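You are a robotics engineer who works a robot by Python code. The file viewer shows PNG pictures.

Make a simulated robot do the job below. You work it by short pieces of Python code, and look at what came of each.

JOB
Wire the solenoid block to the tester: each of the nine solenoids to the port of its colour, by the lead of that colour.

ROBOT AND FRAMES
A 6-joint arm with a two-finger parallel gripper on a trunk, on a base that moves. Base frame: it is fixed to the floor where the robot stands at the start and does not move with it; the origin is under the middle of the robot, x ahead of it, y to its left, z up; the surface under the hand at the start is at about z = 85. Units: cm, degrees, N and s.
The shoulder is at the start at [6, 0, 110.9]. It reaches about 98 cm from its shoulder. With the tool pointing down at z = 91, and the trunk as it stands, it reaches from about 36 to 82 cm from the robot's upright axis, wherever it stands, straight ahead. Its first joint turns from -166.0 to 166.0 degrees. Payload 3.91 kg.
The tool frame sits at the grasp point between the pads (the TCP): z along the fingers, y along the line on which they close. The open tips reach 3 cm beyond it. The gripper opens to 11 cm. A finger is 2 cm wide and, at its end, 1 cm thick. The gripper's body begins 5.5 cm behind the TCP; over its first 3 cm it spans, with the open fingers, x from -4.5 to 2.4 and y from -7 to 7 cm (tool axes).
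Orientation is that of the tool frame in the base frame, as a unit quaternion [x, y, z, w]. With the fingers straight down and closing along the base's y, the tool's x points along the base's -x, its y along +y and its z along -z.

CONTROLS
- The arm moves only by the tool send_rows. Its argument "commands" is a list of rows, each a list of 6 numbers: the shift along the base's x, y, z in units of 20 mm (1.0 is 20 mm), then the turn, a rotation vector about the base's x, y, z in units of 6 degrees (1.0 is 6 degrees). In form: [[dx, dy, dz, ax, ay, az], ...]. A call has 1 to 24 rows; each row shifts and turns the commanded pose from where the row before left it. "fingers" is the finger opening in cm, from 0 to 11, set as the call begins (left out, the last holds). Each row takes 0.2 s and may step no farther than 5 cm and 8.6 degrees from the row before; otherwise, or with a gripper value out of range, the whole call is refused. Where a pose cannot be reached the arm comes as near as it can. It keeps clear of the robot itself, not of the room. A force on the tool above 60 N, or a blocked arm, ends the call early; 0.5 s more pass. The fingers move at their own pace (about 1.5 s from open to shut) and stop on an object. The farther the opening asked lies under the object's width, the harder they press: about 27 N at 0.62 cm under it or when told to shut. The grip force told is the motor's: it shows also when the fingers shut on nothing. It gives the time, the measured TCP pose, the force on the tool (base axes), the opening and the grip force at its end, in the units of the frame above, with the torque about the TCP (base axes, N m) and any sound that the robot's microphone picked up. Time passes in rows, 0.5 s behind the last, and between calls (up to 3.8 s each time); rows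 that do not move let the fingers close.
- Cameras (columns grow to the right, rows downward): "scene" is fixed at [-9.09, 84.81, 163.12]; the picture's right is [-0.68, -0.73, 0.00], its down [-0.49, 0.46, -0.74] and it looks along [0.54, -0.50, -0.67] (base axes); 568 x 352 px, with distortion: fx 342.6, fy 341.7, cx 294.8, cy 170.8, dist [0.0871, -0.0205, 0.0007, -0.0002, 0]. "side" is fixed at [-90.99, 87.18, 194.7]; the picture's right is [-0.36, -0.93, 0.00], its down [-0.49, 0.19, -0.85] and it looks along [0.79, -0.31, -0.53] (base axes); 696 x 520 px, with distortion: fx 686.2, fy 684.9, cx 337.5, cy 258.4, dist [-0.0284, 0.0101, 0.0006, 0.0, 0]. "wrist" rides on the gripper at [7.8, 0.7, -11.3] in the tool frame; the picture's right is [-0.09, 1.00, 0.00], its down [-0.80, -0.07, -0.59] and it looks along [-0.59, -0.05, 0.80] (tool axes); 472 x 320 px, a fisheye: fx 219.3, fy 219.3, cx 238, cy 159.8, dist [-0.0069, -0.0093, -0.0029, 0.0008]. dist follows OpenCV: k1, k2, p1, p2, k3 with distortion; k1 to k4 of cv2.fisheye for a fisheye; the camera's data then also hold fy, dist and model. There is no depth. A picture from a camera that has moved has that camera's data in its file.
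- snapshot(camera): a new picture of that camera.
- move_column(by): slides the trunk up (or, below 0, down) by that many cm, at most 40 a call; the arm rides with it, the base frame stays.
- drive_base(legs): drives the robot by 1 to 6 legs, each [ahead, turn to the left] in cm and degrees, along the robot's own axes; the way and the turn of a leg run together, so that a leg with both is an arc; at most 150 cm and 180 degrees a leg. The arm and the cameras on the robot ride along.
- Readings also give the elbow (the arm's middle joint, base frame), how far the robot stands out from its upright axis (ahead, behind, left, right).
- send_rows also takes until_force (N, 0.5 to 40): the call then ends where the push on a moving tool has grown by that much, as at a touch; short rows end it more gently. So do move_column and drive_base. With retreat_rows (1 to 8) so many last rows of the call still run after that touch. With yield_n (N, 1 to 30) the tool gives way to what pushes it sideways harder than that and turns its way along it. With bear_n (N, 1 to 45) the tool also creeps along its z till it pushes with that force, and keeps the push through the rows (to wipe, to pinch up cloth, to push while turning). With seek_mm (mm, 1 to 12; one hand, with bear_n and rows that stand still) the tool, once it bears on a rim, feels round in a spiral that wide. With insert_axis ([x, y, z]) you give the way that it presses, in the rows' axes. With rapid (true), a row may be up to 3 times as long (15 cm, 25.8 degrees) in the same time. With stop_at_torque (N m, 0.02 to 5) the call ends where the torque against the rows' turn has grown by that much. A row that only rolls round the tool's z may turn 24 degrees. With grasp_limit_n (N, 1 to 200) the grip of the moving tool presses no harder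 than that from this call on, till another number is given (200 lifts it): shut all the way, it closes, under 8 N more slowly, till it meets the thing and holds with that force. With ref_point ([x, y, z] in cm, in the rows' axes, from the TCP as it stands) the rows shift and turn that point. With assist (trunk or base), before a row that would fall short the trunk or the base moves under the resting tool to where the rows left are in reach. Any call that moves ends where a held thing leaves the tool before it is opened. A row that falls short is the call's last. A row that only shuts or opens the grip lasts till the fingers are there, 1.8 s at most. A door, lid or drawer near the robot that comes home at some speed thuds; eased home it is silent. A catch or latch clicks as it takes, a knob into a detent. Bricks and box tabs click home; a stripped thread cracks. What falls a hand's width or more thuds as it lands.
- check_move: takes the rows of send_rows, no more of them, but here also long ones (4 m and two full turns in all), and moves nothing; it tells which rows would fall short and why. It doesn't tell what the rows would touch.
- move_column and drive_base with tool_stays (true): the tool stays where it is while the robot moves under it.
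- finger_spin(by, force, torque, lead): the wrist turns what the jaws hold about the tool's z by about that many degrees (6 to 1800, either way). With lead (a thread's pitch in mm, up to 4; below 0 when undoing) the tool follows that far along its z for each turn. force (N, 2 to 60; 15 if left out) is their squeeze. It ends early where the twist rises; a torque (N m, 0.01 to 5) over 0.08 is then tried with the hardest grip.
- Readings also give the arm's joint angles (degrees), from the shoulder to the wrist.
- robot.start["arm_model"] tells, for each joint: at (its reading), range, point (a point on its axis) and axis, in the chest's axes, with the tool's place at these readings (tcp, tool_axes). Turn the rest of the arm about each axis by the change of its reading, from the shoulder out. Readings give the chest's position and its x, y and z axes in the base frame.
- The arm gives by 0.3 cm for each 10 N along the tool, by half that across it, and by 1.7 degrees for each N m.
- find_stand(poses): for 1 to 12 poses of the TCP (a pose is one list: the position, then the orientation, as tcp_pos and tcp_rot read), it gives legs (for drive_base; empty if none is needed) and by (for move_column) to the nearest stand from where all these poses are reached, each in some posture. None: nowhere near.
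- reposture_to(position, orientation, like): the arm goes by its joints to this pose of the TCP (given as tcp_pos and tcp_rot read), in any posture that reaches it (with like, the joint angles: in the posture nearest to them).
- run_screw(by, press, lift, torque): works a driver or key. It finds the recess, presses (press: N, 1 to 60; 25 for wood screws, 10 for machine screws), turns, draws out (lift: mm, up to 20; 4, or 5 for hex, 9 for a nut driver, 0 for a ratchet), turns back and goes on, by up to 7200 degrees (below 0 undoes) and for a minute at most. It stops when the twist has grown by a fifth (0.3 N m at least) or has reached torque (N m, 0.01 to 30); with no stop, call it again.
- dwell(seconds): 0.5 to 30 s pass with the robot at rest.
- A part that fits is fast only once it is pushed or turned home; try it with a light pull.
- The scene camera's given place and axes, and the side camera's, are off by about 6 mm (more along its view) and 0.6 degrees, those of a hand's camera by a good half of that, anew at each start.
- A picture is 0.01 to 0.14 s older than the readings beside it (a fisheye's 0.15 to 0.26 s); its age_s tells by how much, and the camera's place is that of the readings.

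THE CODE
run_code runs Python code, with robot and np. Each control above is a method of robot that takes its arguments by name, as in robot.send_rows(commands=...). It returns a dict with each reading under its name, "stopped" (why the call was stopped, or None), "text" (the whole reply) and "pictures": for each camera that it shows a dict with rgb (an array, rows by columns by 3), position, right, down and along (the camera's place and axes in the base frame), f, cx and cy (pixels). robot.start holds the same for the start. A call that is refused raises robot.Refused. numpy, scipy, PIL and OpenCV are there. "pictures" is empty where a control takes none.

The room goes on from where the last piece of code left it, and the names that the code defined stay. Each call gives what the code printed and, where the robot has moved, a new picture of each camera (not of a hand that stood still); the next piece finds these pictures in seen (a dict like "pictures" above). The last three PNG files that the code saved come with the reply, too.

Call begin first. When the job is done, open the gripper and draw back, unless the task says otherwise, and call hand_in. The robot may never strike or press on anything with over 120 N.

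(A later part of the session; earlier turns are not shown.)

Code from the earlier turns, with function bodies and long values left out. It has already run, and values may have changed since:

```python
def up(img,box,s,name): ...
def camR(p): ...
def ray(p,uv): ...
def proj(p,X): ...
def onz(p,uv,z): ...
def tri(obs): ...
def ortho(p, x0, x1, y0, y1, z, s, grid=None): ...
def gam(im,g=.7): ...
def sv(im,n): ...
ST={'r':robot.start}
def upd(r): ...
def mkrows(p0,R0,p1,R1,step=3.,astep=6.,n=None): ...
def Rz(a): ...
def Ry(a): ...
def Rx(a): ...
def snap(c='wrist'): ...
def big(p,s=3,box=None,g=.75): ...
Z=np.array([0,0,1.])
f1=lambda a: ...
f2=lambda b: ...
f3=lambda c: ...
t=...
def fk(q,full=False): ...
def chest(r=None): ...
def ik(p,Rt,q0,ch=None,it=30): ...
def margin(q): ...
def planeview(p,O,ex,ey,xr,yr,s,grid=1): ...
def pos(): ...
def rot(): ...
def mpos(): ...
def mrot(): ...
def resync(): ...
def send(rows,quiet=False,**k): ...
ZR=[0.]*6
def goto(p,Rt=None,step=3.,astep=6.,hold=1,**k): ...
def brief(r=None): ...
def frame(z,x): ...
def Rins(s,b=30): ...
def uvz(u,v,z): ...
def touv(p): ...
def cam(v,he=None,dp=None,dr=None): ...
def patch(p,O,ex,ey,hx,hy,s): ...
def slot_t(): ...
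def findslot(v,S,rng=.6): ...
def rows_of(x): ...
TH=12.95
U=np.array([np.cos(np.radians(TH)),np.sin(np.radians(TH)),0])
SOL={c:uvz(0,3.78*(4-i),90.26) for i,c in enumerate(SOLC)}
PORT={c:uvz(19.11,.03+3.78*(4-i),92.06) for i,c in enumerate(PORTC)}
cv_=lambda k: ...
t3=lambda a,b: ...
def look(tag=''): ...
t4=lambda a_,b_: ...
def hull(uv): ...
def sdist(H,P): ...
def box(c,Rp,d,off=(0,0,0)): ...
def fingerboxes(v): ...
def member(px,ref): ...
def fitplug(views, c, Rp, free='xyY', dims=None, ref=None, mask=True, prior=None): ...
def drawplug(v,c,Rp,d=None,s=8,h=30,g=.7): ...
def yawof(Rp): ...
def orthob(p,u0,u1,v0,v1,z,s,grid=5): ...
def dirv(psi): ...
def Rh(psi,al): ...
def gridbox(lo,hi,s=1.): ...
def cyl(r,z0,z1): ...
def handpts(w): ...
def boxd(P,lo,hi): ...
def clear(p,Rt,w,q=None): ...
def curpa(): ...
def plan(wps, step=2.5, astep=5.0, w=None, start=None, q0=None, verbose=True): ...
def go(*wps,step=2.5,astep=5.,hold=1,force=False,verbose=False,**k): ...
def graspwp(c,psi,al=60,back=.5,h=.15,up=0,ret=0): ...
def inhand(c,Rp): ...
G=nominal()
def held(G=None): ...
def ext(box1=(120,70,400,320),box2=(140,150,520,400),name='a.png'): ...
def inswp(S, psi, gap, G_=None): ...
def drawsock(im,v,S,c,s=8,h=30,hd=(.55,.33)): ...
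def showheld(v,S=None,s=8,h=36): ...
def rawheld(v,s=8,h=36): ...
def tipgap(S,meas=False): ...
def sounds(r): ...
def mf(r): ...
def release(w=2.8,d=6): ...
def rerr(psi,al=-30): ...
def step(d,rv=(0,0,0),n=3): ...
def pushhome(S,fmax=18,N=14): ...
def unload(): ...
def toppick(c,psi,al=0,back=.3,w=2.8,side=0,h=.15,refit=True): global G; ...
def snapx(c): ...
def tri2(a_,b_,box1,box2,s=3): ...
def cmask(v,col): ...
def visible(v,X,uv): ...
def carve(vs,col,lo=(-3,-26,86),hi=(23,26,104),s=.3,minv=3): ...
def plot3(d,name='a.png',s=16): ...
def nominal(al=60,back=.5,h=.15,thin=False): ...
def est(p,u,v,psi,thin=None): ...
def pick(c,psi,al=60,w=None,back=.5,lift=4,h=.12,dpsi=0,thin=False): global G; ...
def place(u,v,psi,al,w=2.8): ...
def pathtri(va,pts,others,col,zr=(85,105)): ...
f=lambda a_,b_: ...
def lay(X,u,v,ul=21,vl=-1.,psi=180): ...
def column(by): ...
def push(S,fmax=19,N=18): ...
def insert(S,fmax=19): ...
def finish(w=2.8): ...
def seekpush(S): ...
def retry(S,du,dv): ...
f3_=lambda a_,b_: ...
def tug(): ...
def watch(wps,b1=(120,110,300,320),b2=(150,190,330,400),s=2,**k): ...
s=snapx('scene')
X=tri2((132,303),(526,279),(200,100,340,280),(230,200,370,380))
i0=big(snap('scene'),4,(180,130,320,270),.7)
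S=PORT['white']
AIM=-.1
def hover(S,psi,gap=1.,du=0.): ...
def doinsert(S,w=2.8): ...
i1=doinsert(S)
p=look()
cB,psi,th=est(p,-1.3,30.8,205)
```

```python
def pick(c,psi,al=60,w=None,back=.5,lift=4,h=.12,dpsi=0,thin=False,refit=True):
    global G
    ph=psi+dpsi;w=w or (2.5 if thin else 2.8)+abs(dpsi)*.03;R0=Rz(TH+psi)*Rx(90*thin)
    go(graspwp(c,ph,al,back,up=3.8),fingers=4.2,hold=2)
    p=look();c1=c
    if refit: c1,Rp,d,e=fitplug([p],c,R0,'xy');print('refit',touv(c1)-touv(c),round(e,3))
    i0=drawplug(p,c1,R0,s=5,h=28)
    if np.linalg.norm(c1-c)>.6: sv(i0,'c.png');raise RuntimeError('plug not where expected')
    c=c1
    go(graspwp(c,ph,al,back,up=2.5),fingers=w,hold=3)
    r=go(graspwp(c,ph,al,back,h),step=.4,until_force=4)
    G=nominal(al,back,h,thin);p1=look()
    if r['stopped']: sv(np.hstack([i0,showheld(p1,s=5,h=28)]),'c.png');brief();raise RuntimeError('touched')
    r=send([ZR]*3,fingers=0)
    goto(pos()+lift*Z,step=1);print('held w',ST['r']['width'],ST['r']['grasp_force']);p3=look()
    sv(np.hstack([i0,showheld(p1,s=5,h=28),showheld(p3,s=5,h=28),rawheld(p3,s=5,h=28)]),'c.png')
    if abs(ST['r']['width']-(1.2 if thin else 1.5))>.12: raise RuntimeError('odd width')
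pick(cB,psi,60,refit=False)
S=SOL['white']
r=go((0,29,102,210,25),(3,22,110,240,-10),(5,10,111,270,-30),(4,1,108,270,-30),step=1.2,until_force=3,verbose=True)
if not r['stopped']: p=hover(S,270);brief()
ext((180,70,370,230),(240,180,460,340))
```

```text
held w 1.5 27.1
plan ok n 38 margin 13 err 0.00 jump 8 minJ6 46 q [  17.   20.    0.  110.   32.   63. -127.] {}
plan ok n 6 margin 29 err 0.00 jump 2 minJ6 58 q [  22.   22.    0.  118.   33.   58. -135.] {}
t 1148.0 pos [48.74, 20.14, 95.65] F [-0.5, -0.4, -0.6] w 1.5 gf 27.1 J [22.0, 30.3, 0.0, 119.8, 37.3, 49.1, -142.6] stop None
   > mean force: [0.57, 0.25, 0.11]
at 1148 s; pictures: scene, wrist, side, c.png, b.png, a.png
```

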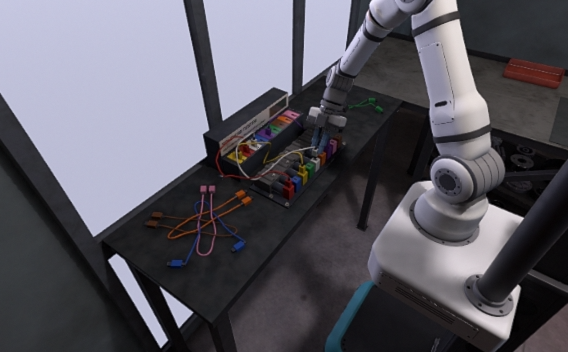

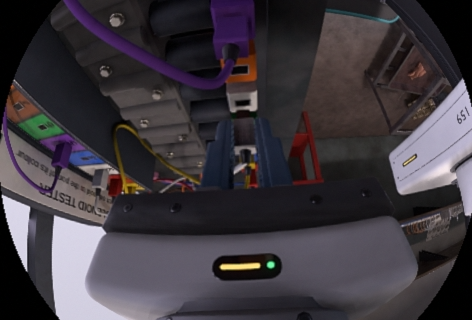

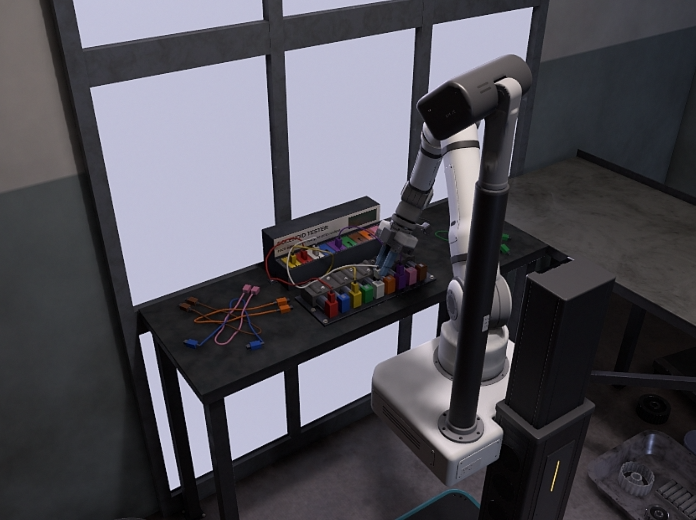

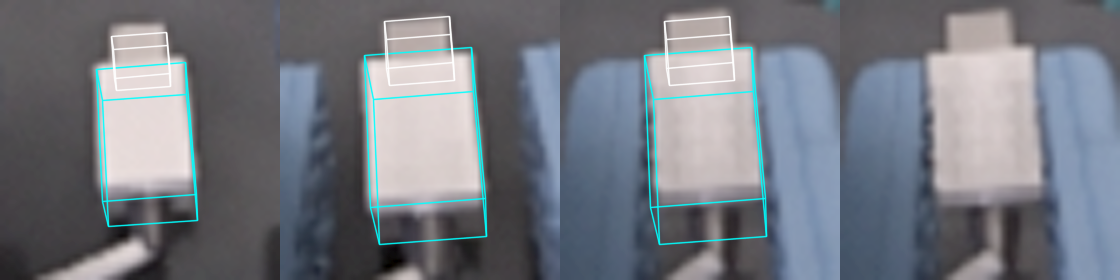

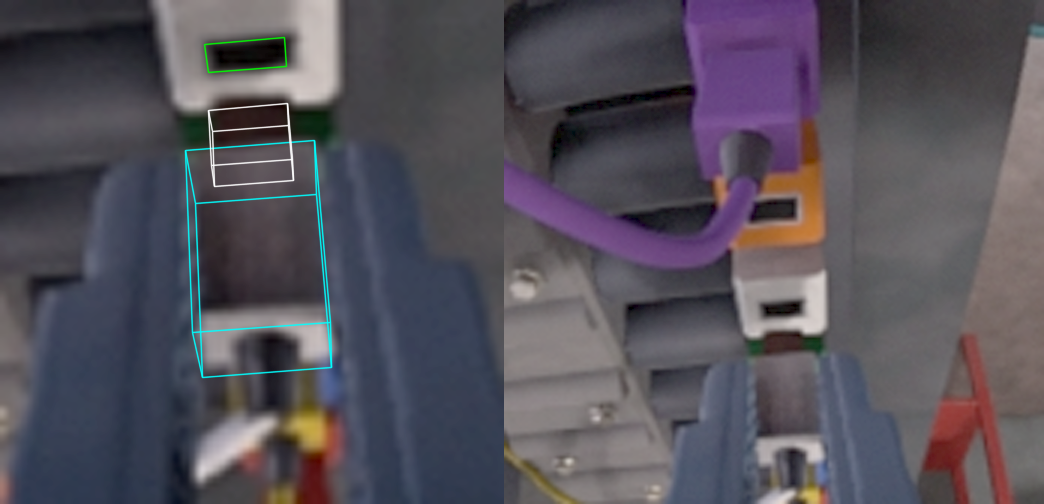

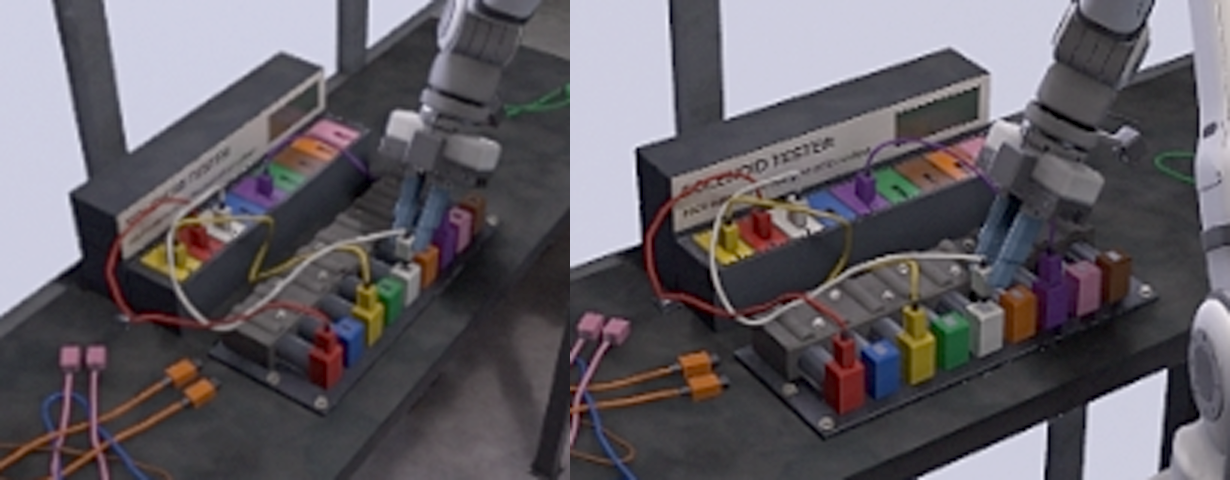

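```python
i1=doinsert(S)
go((0,-5,113,270,-30),(8,8,114,180,0),fingers=11);p=look()
sv(np.hstack([i1,big(p,3,(90,0,390,200),.65)]),'b.png')
go((12,38,112,200,0),(12,38,106,200,0));pa=look()
sv(orthob(pa,-6,32,18,58,85.5,24),'a.png')
```

```text
touch [ 0.14  0.01 -0.07] [1.1, -1.9, -0.2] []
-0.13:0,-3,2 -0.17:1,-2,3 -0.27:-0,-1,5 -0.26:0,-0,5 -0.39:1,-2,7 -0.42:0,0,9 -0.42:-1,2,12 -0.73:-0,0,10 -0.78:-0,-0,11 [-0.02  0.06 -0.78] ['heard: snap']
tug [0.6, -2.7] rise 0.00 []
at 1177 s; pictures: scene, wrist, side, b.png, a.png
```

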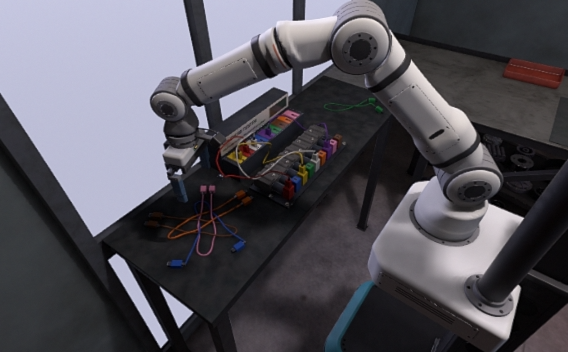

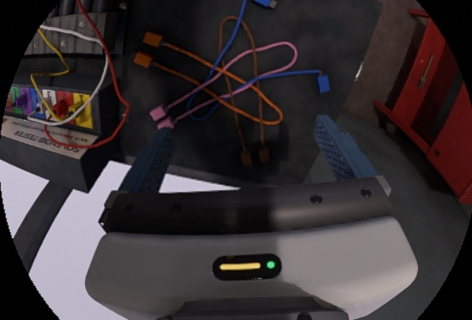

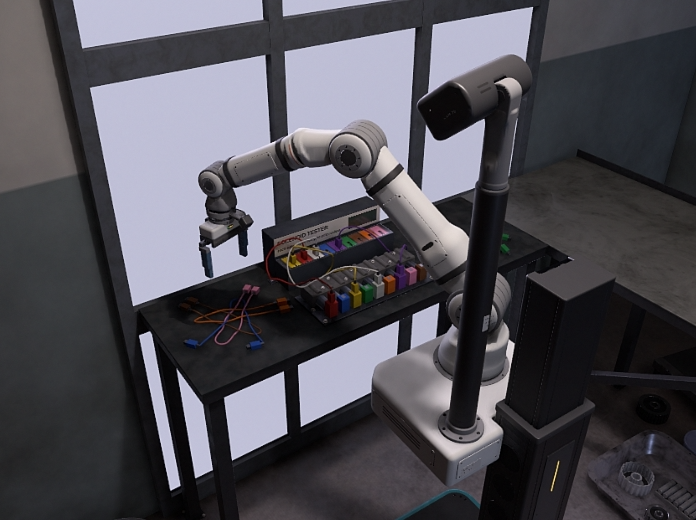

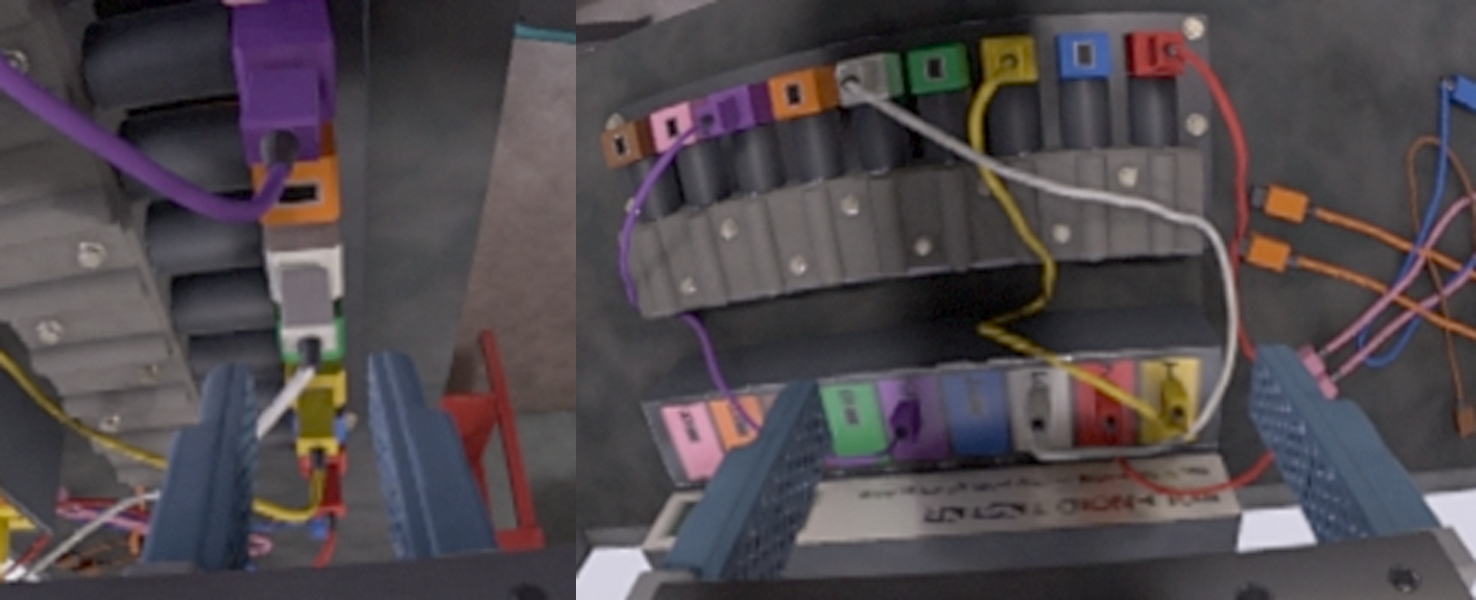

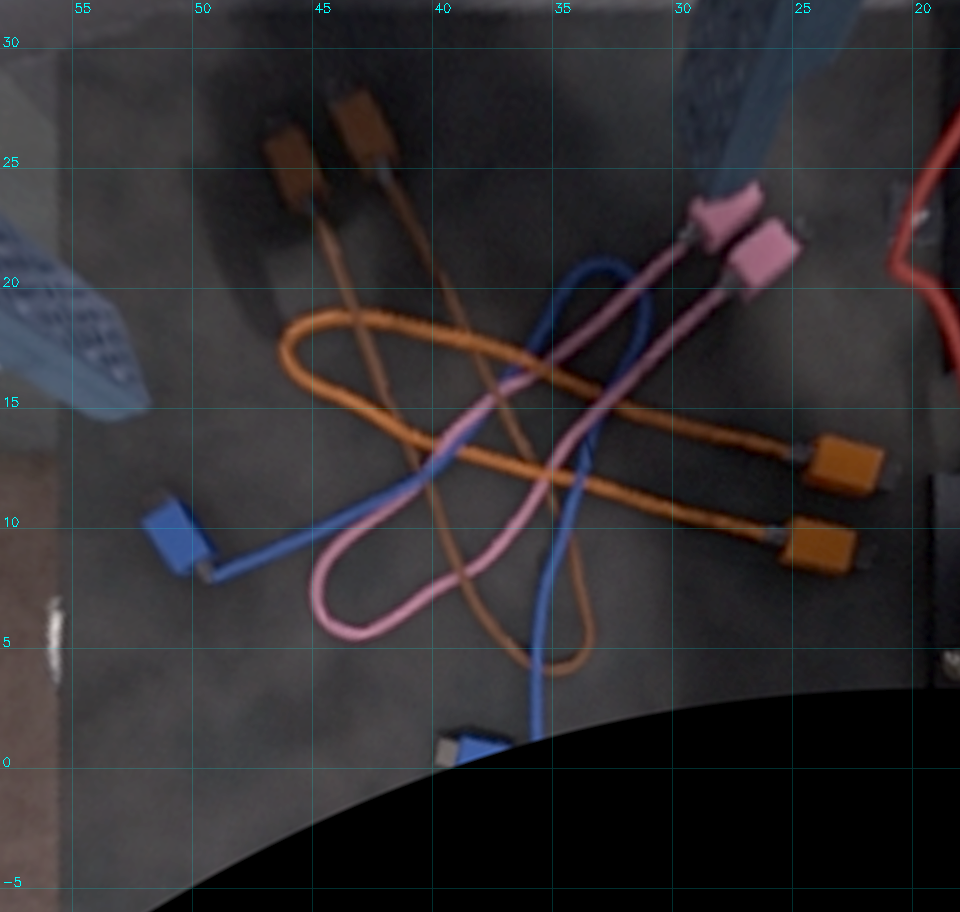

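```python
def pinch(u,v,psi,w=2.,z=88.08):
    go((u,v,93,psi,0),fingers=w+1,hold=2);p0=look()
    go((u,v,89.5,psi,0),fingers=w,hold=2);r=go((u,v,z,psi,0),step=.25,until_force=3);p1=look()
    print(touv(pos()),r['stopped'])
    r=send([ZR]*4,fingers=0,grasp_limit_n=20);print('w',r['width'],r['grasp_force'])
    sv(np.hstack([big(q,3,(180,70,310,190),.6) for q in(p0,p1,look())]),'c.png')
    if not .2<r['width']<.5: raise RuntimeError('no lead')
pinch(5.95,44.2,228)
watch([(3,47,94,228,0),(1,48,101,228,0),(2,47,108,228,0),(5,44,114,228,0)],step=.6);
```

```text
[ 5.96 44.18 88.09] None
w 0.35 16.6
(3, 47, 94, 228, 0) [0.2, -0.6, -0.7] False 0.35
(1, 48, 101, 228, 0) [-0.2, -0.4, -1.3] False 0.35
(2, 47, 108, 228, 0) [-1.0, -0.6, -0.4] False 0.35
(5, 44, 114, 228, 0) [-0.1, 1.1, -1.4] False 0.35
at 1199 s; pictures: scene, wrist, side, c.png, a.png
```

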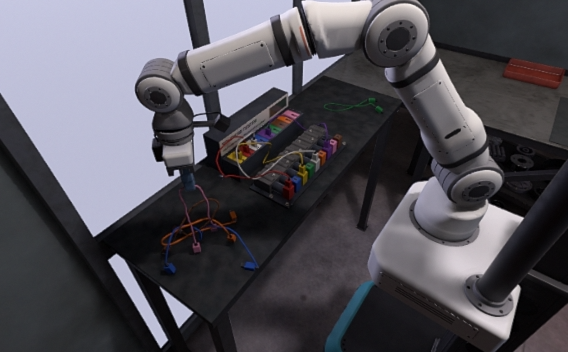

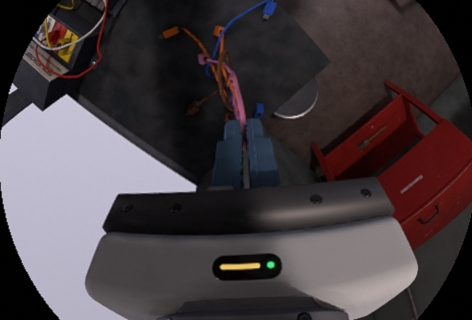

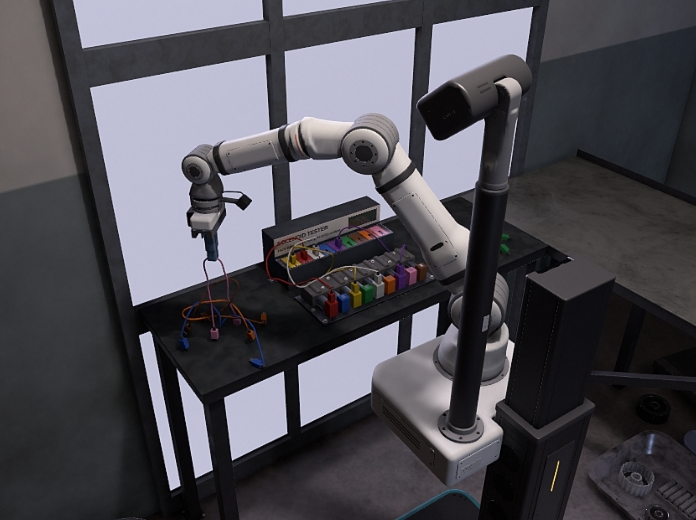

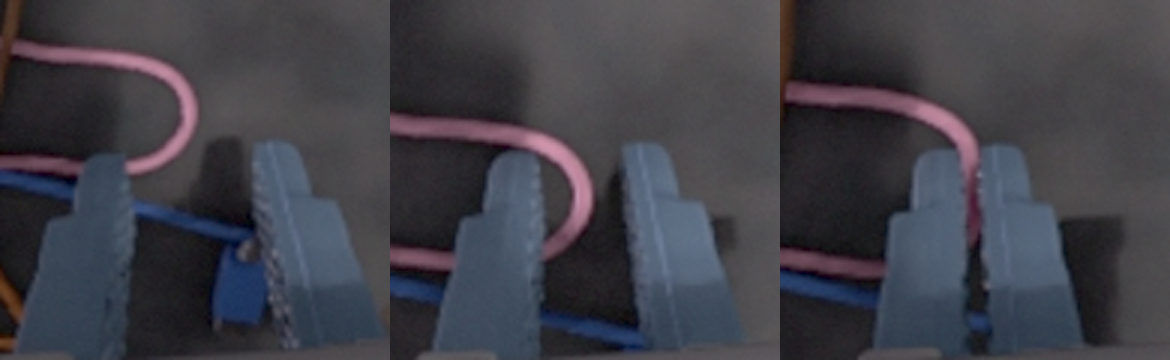

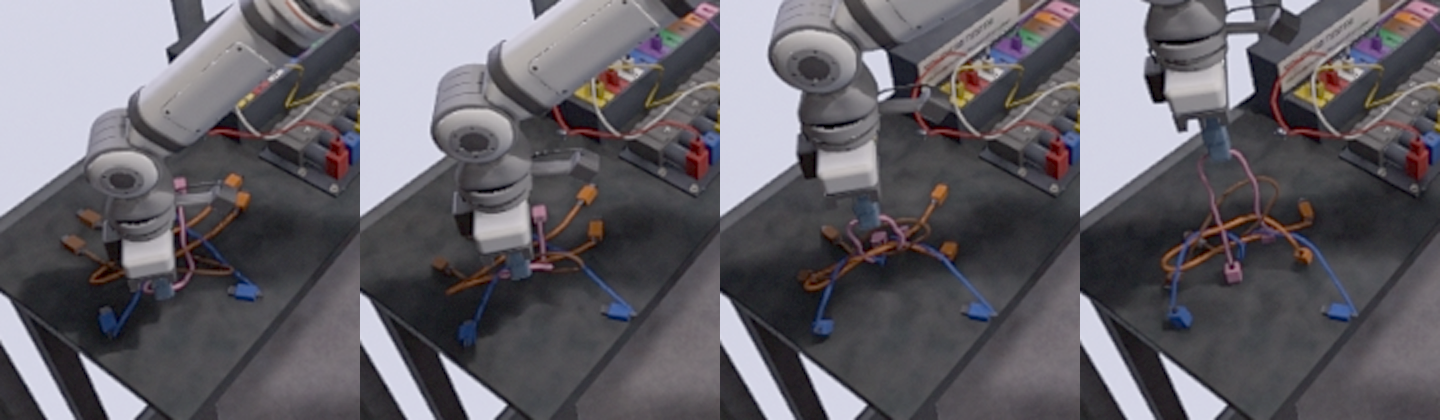

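```python
ims=[]
for wp in [(10,41,115,228,0),(13,40,119,228,0),(13,40,124,228,0)]:
    r=go(wp,step=.6,until_force=3);ims.append(np.vstack([big(snap('scene'),3,(130,140,280,290),.6),big(snap('side'),3,(150,230,300,380),.6)]))
sv(np.hstack(ims),'a.png')
```

```text
at 1210 s; pictures: scene, wrist, side, a.png
```

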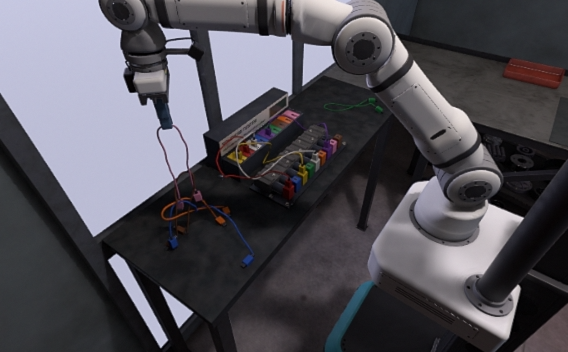

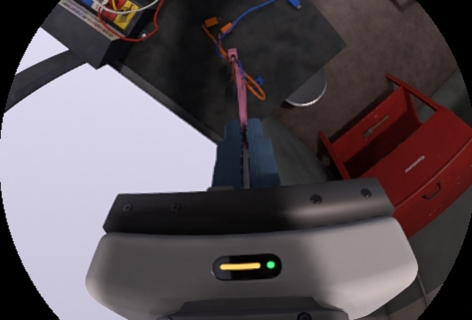

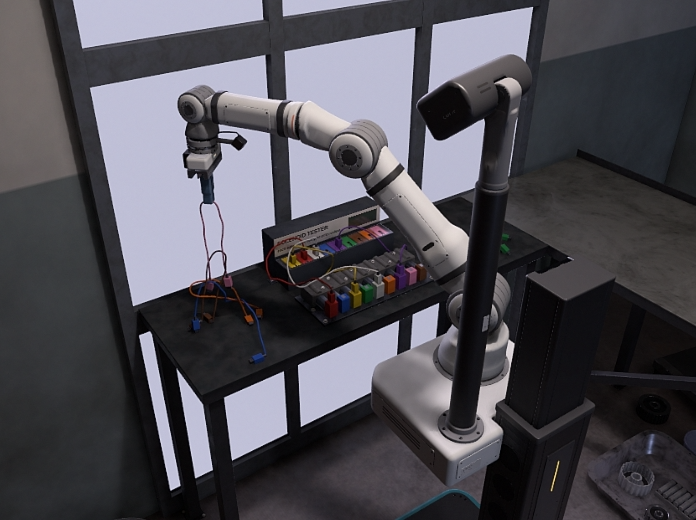

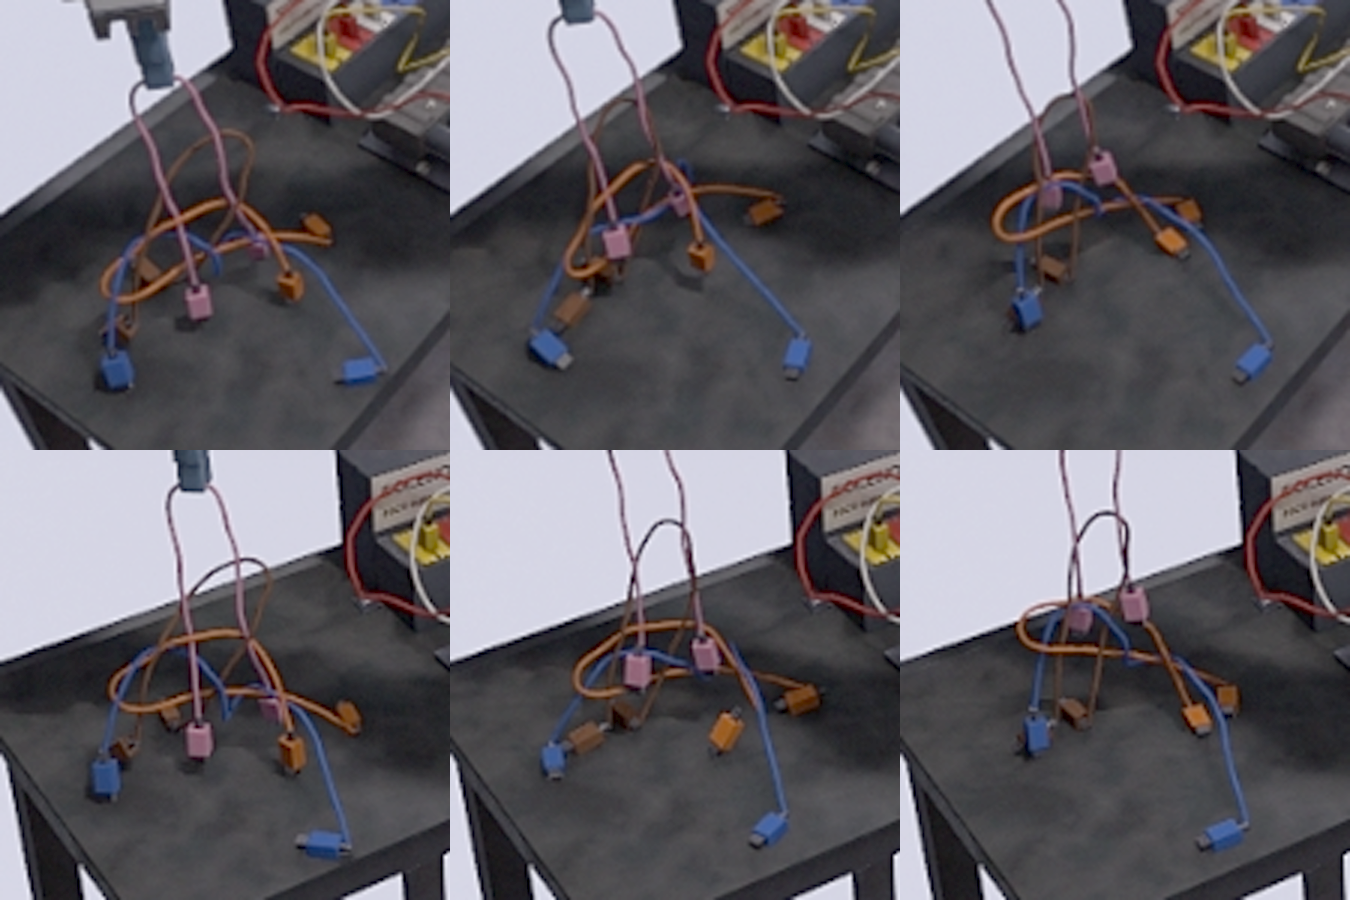

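```python
def jiggle(a=2.,n=3,d=Z):
    rows=[]
    for i in range(n): rows+=[list(map(float,np.r_[d*a/2,0,0,0])),list(map(float,np.r_[-d*a/2,0,0,0]))]
    return send(rows+[ZR]*2)
ims=[]
def shot(): ims.append(np.vstack([big(snap('scene'),3,(130,140,280,290),.6),big(snap('side'),3,(150,230,300,380),.6)]))
jiggle(3,4);shot()
jiggle(3,4,U);shot()
go((13,40,128,228,0),step=1.);jiggle(3,3);shot()
sv(np.hstack(ims),'a.png')
```

```text
at 1221 s; pictures: scene, wrist, side, a.png
```

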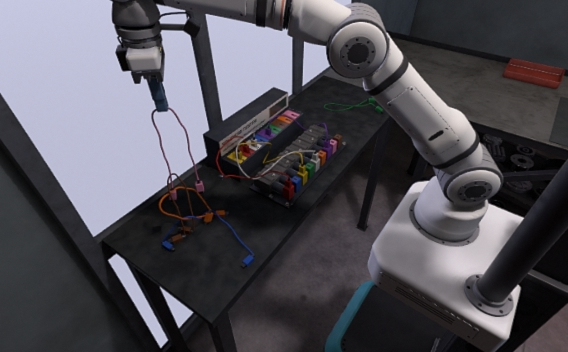

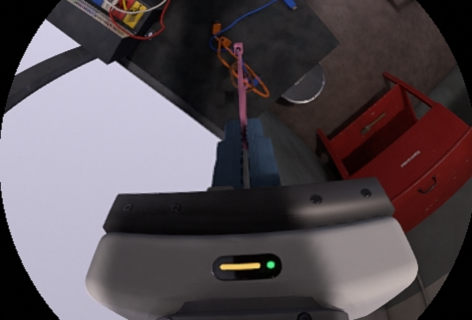

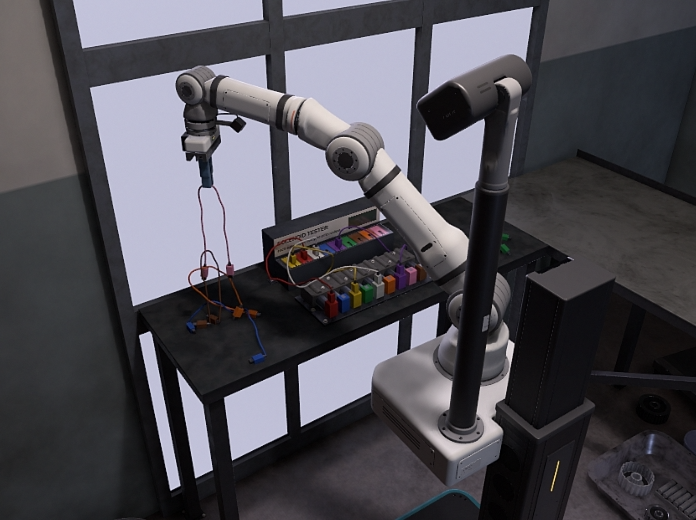

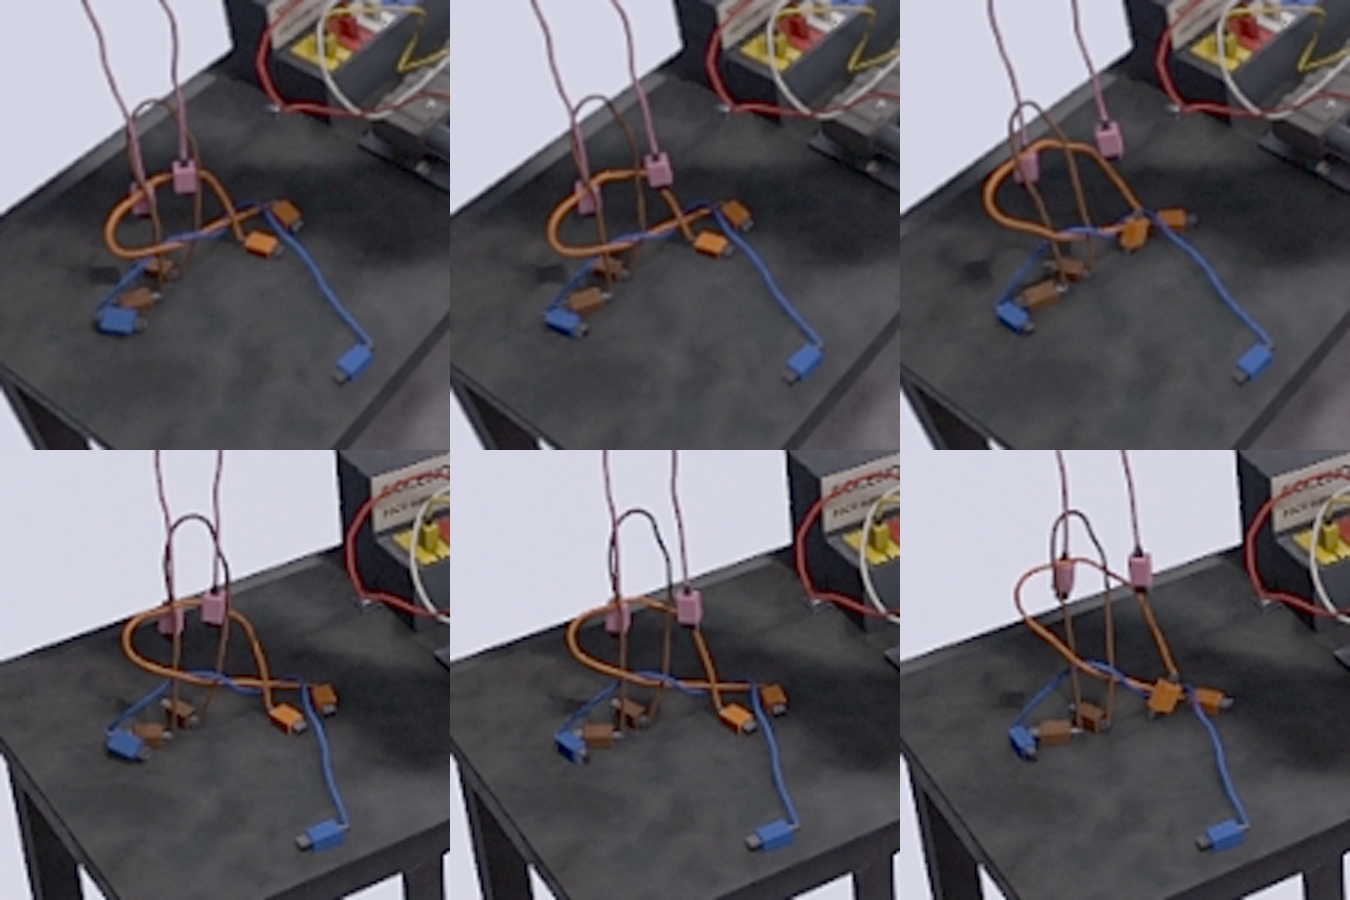

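```python
ims=[]
go((13,40,132,228,0),step=.6);shot()
go((13,39,136,228,-10),step=.6);jiggle(2,2);shot()
go((12,38,139,228,-15),step=.6);jiggle(2,2);shot()
sv(np.hstack(ims),'a.png')
```

```text
at 1231 s; pictures: scene, wrist, side, a.png
```

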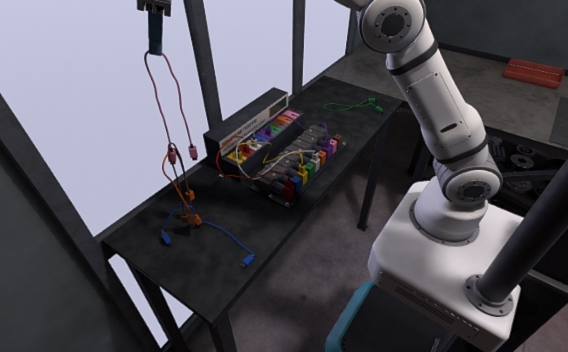

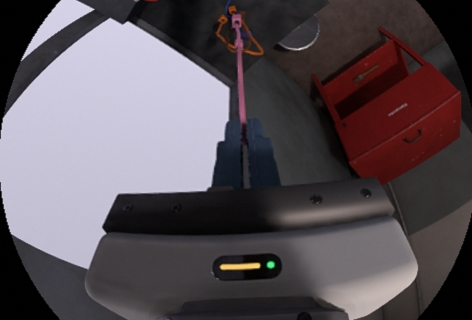

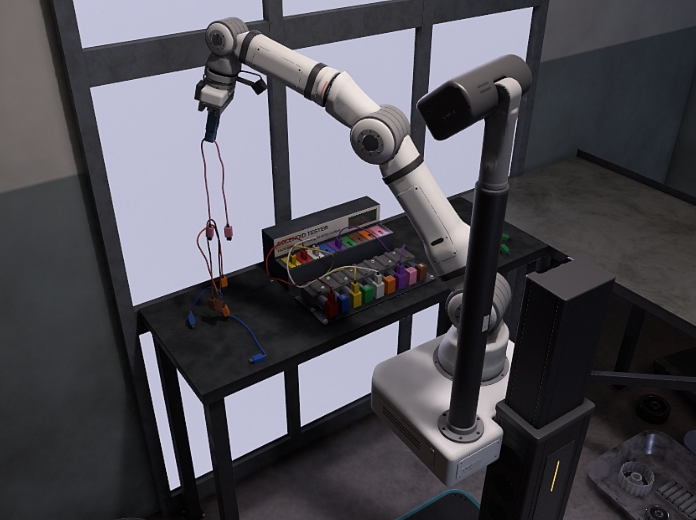

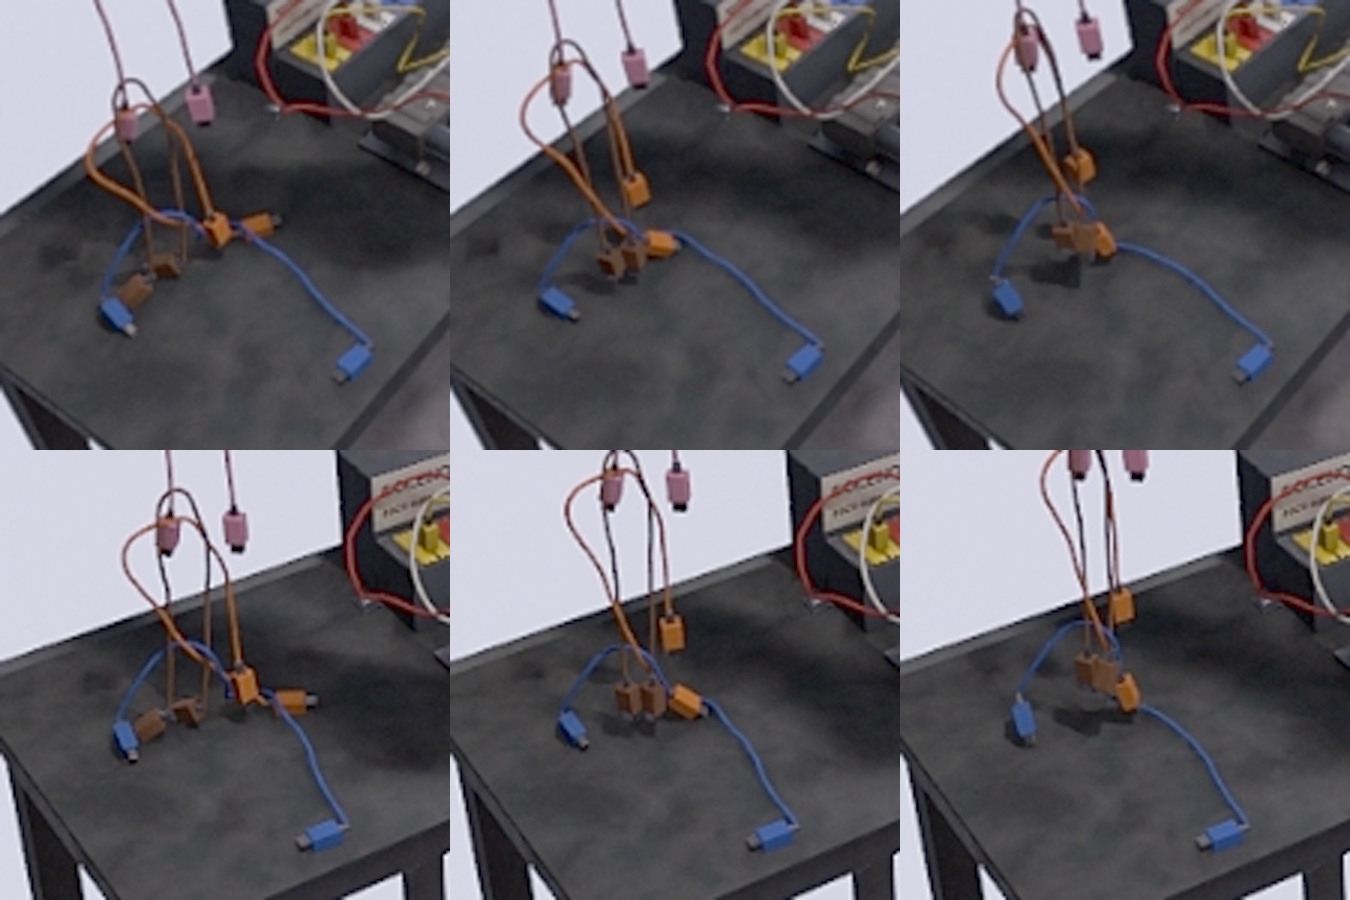

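```python
ims=[]
go((12,38,143,228,-20),step=.6);jiggle(2,2);shot()
go((12,38,147,228,-20),step=.6);jiggle(2,2);shot()
sv(np.hstack(ims),'a.png')
s=snapx('scene');t=snapx('side');X=pos()-24*Z;m=proj(s,X)[0].astype(int);n_=proj(t,X)[0].astype(int)
sv(np.hstack([big(s,8,(m[0]-35,m[1]-40,m[0]+35,m[1]+50),.8),big(t,8,(n_[0]-35,n_[1]-40,n_[0]+35,n_[1]+50),.8)]),'b.png')
```

```text
PLAN BAD n 7 margin 2 err 1.02 jump 27 minJ6 97 q [-30.  30.   0.  31.   6.  99. -17.] {}
Traceback (most recent call last):
  File "code97", line 4, in <module>
    go((12,38,147,228,-20),step=.6);jiggle(2,2);shot()
    ~~^^^^^^^^^^^^^^^^^^^^^^^^^^^^^
  File "code19", line 46, in go
    if not(ok or force): raise RuntimeError('bad plan')
                         ^^^^^^^^^^^^^^^^^^^^^^^^^^^^^^
RuntimeError: bad plan
at 1236 s; pictures: scene, wrist, side
```

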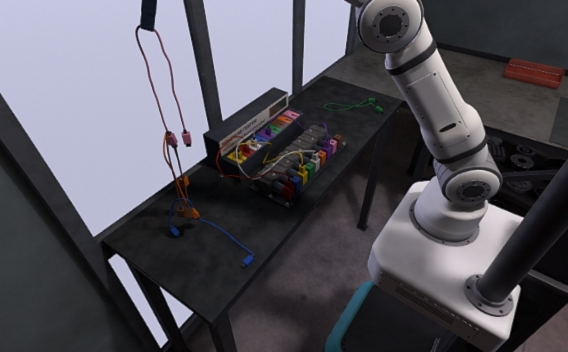

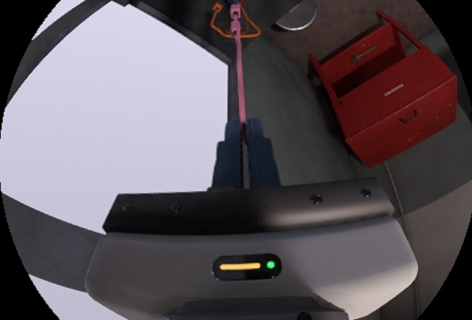

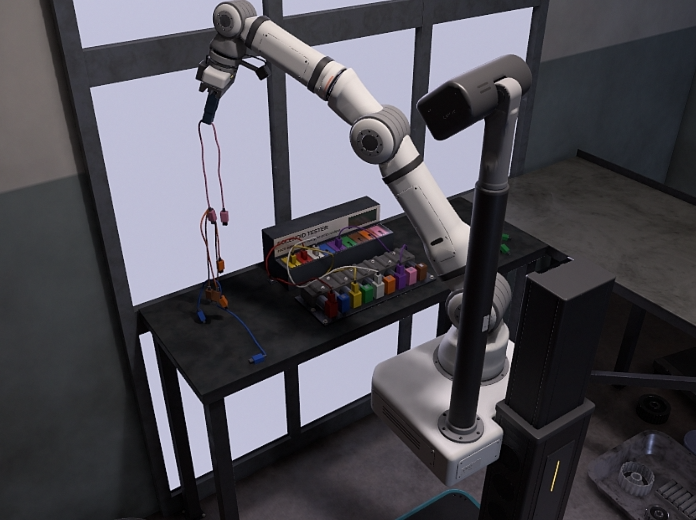

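```python
s=snapx('scene');t=snapx('side')
sv(np.hstack([big(s,7,(140,115,220,250),.65),big(t,7,(175,195,255,330),.65)]),'b.png')
```

```text
at 1236 s; pictures: b.png
```

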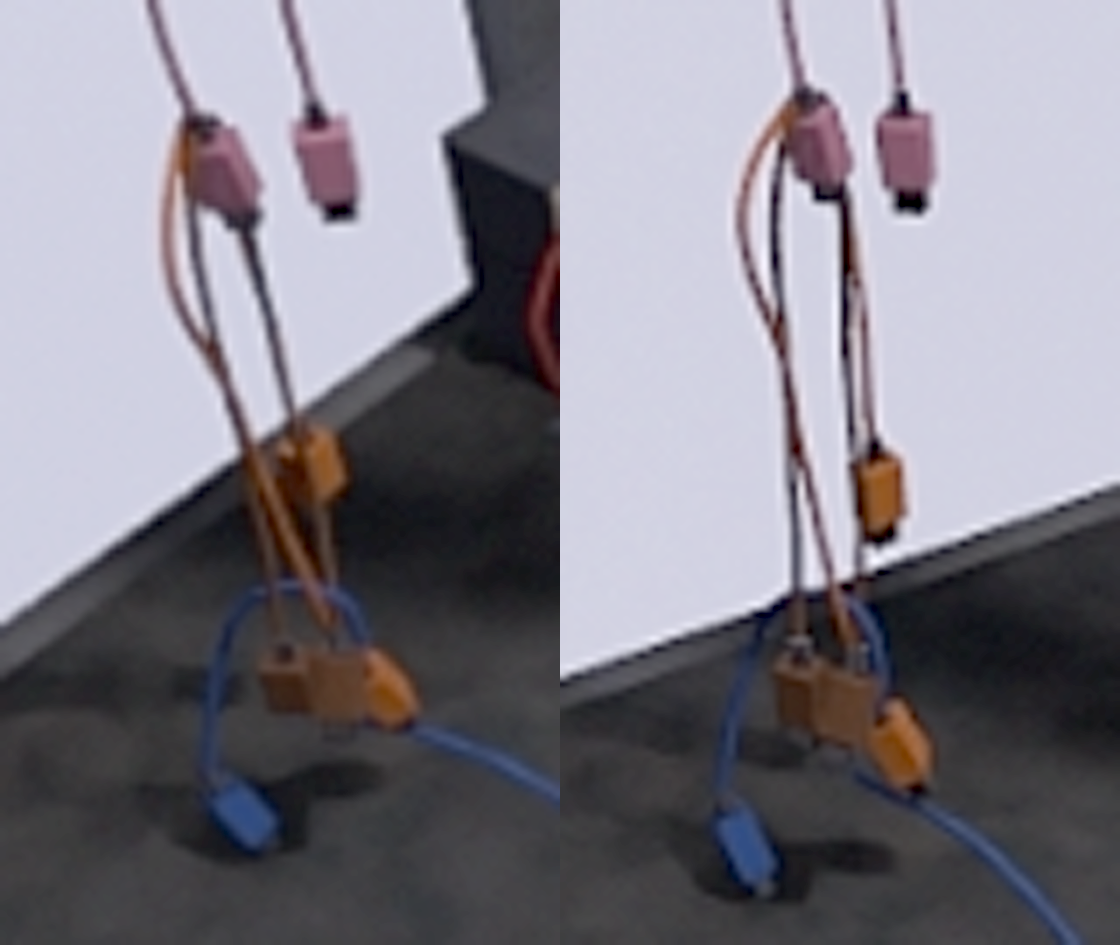

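```python
ims=[]
def shot(): ims.append(np.vstack([big(snap('scene'),2,(110,130,290,310),.6),big(snap('side'),2,(140,220,320,400),.6)]))
go((18,38,138,228,-28),(21,38,135,228,-30),step=.6,verbose=True);shot()
go((14,40,131,228,-20),(8,42,126,228,-10),step=.6);shot()
go((2,43,119,228,0),step=.6);shot()
go((-3,44,112,228,0),step=.6);shot()
sv(np.hstack(ims),'a.png')
```

```text
plan ok n 22 margin 21 err 0.01 jump 2 minJ6 73 q [-25.  33.   0.  47.  12.  73. -25.] {}
at 1257 s; pictures: scene, wrist, side, a.png
```

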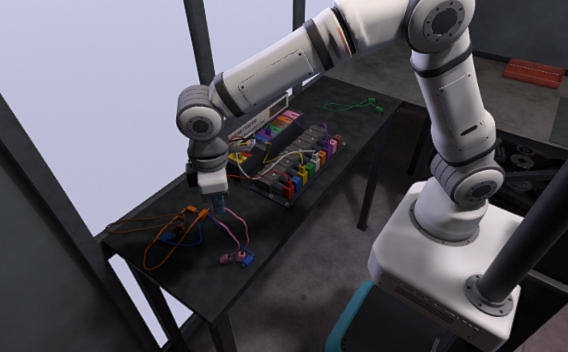

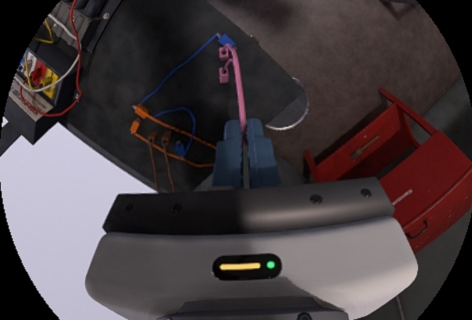

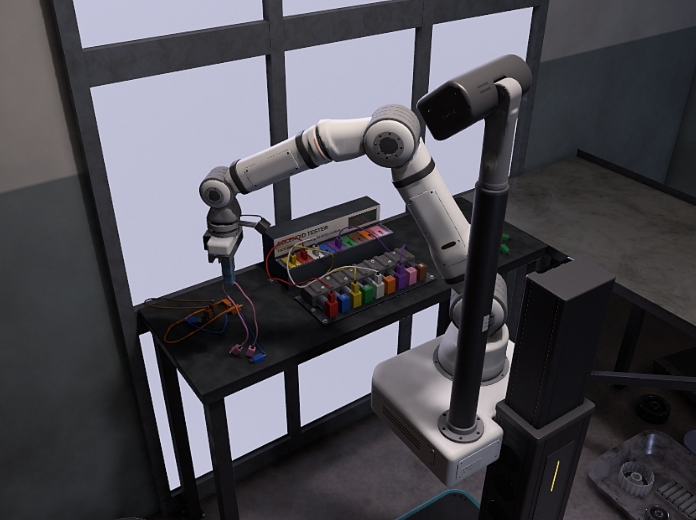

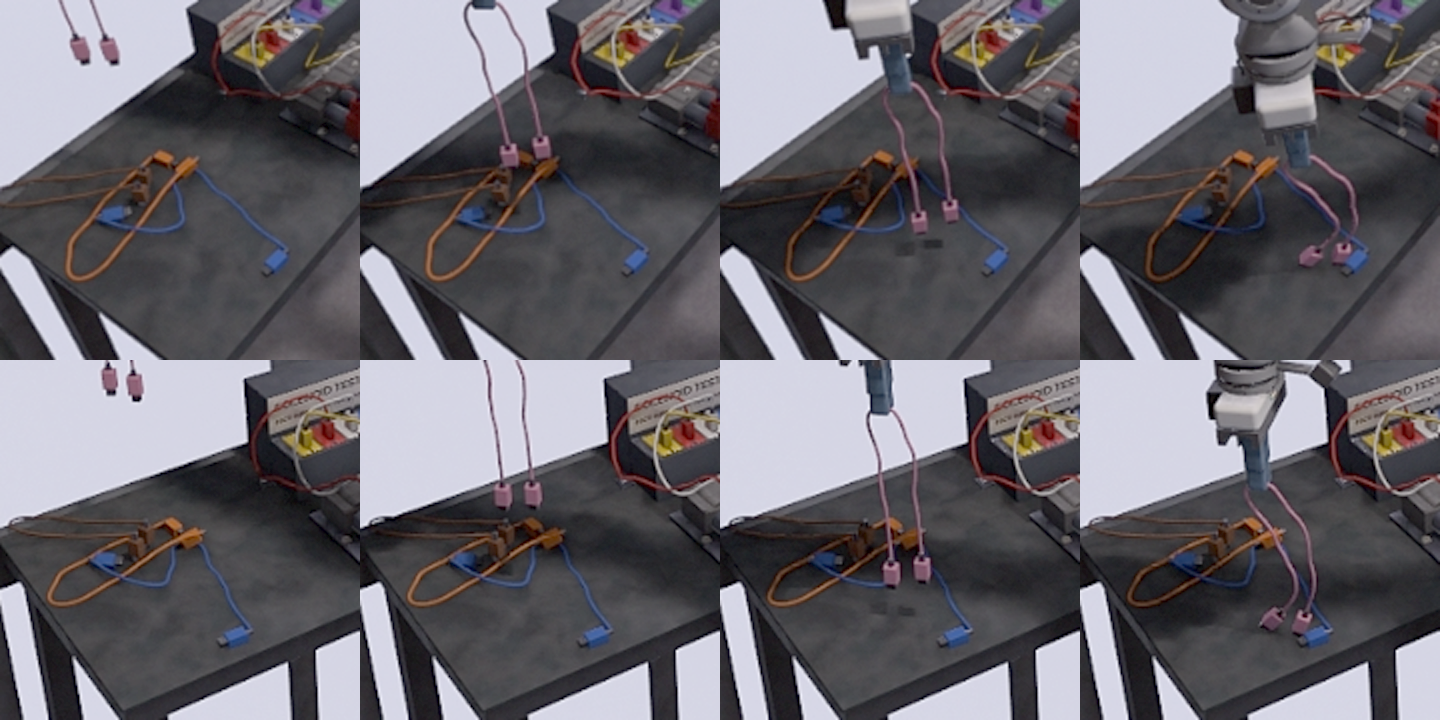

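```python
go((-3,43,122,228,0),(-4,38,132,240,0),(-5,0,132,270,0),(-3,-30,126,270,0),step=1.3,verbose=True);upd(robot.dwell(seconds=2))
ext((280,30,420,160),(380,130,520,290),'b.png')
```

```text
plan ok n 71 margin 26 err 0.00 jump 3 minJ6 64 q [  42.   17.    0.   81.   -0.   82. -133.] {}
at 1278 s; pictures: scene, wrist, side, b.png
```

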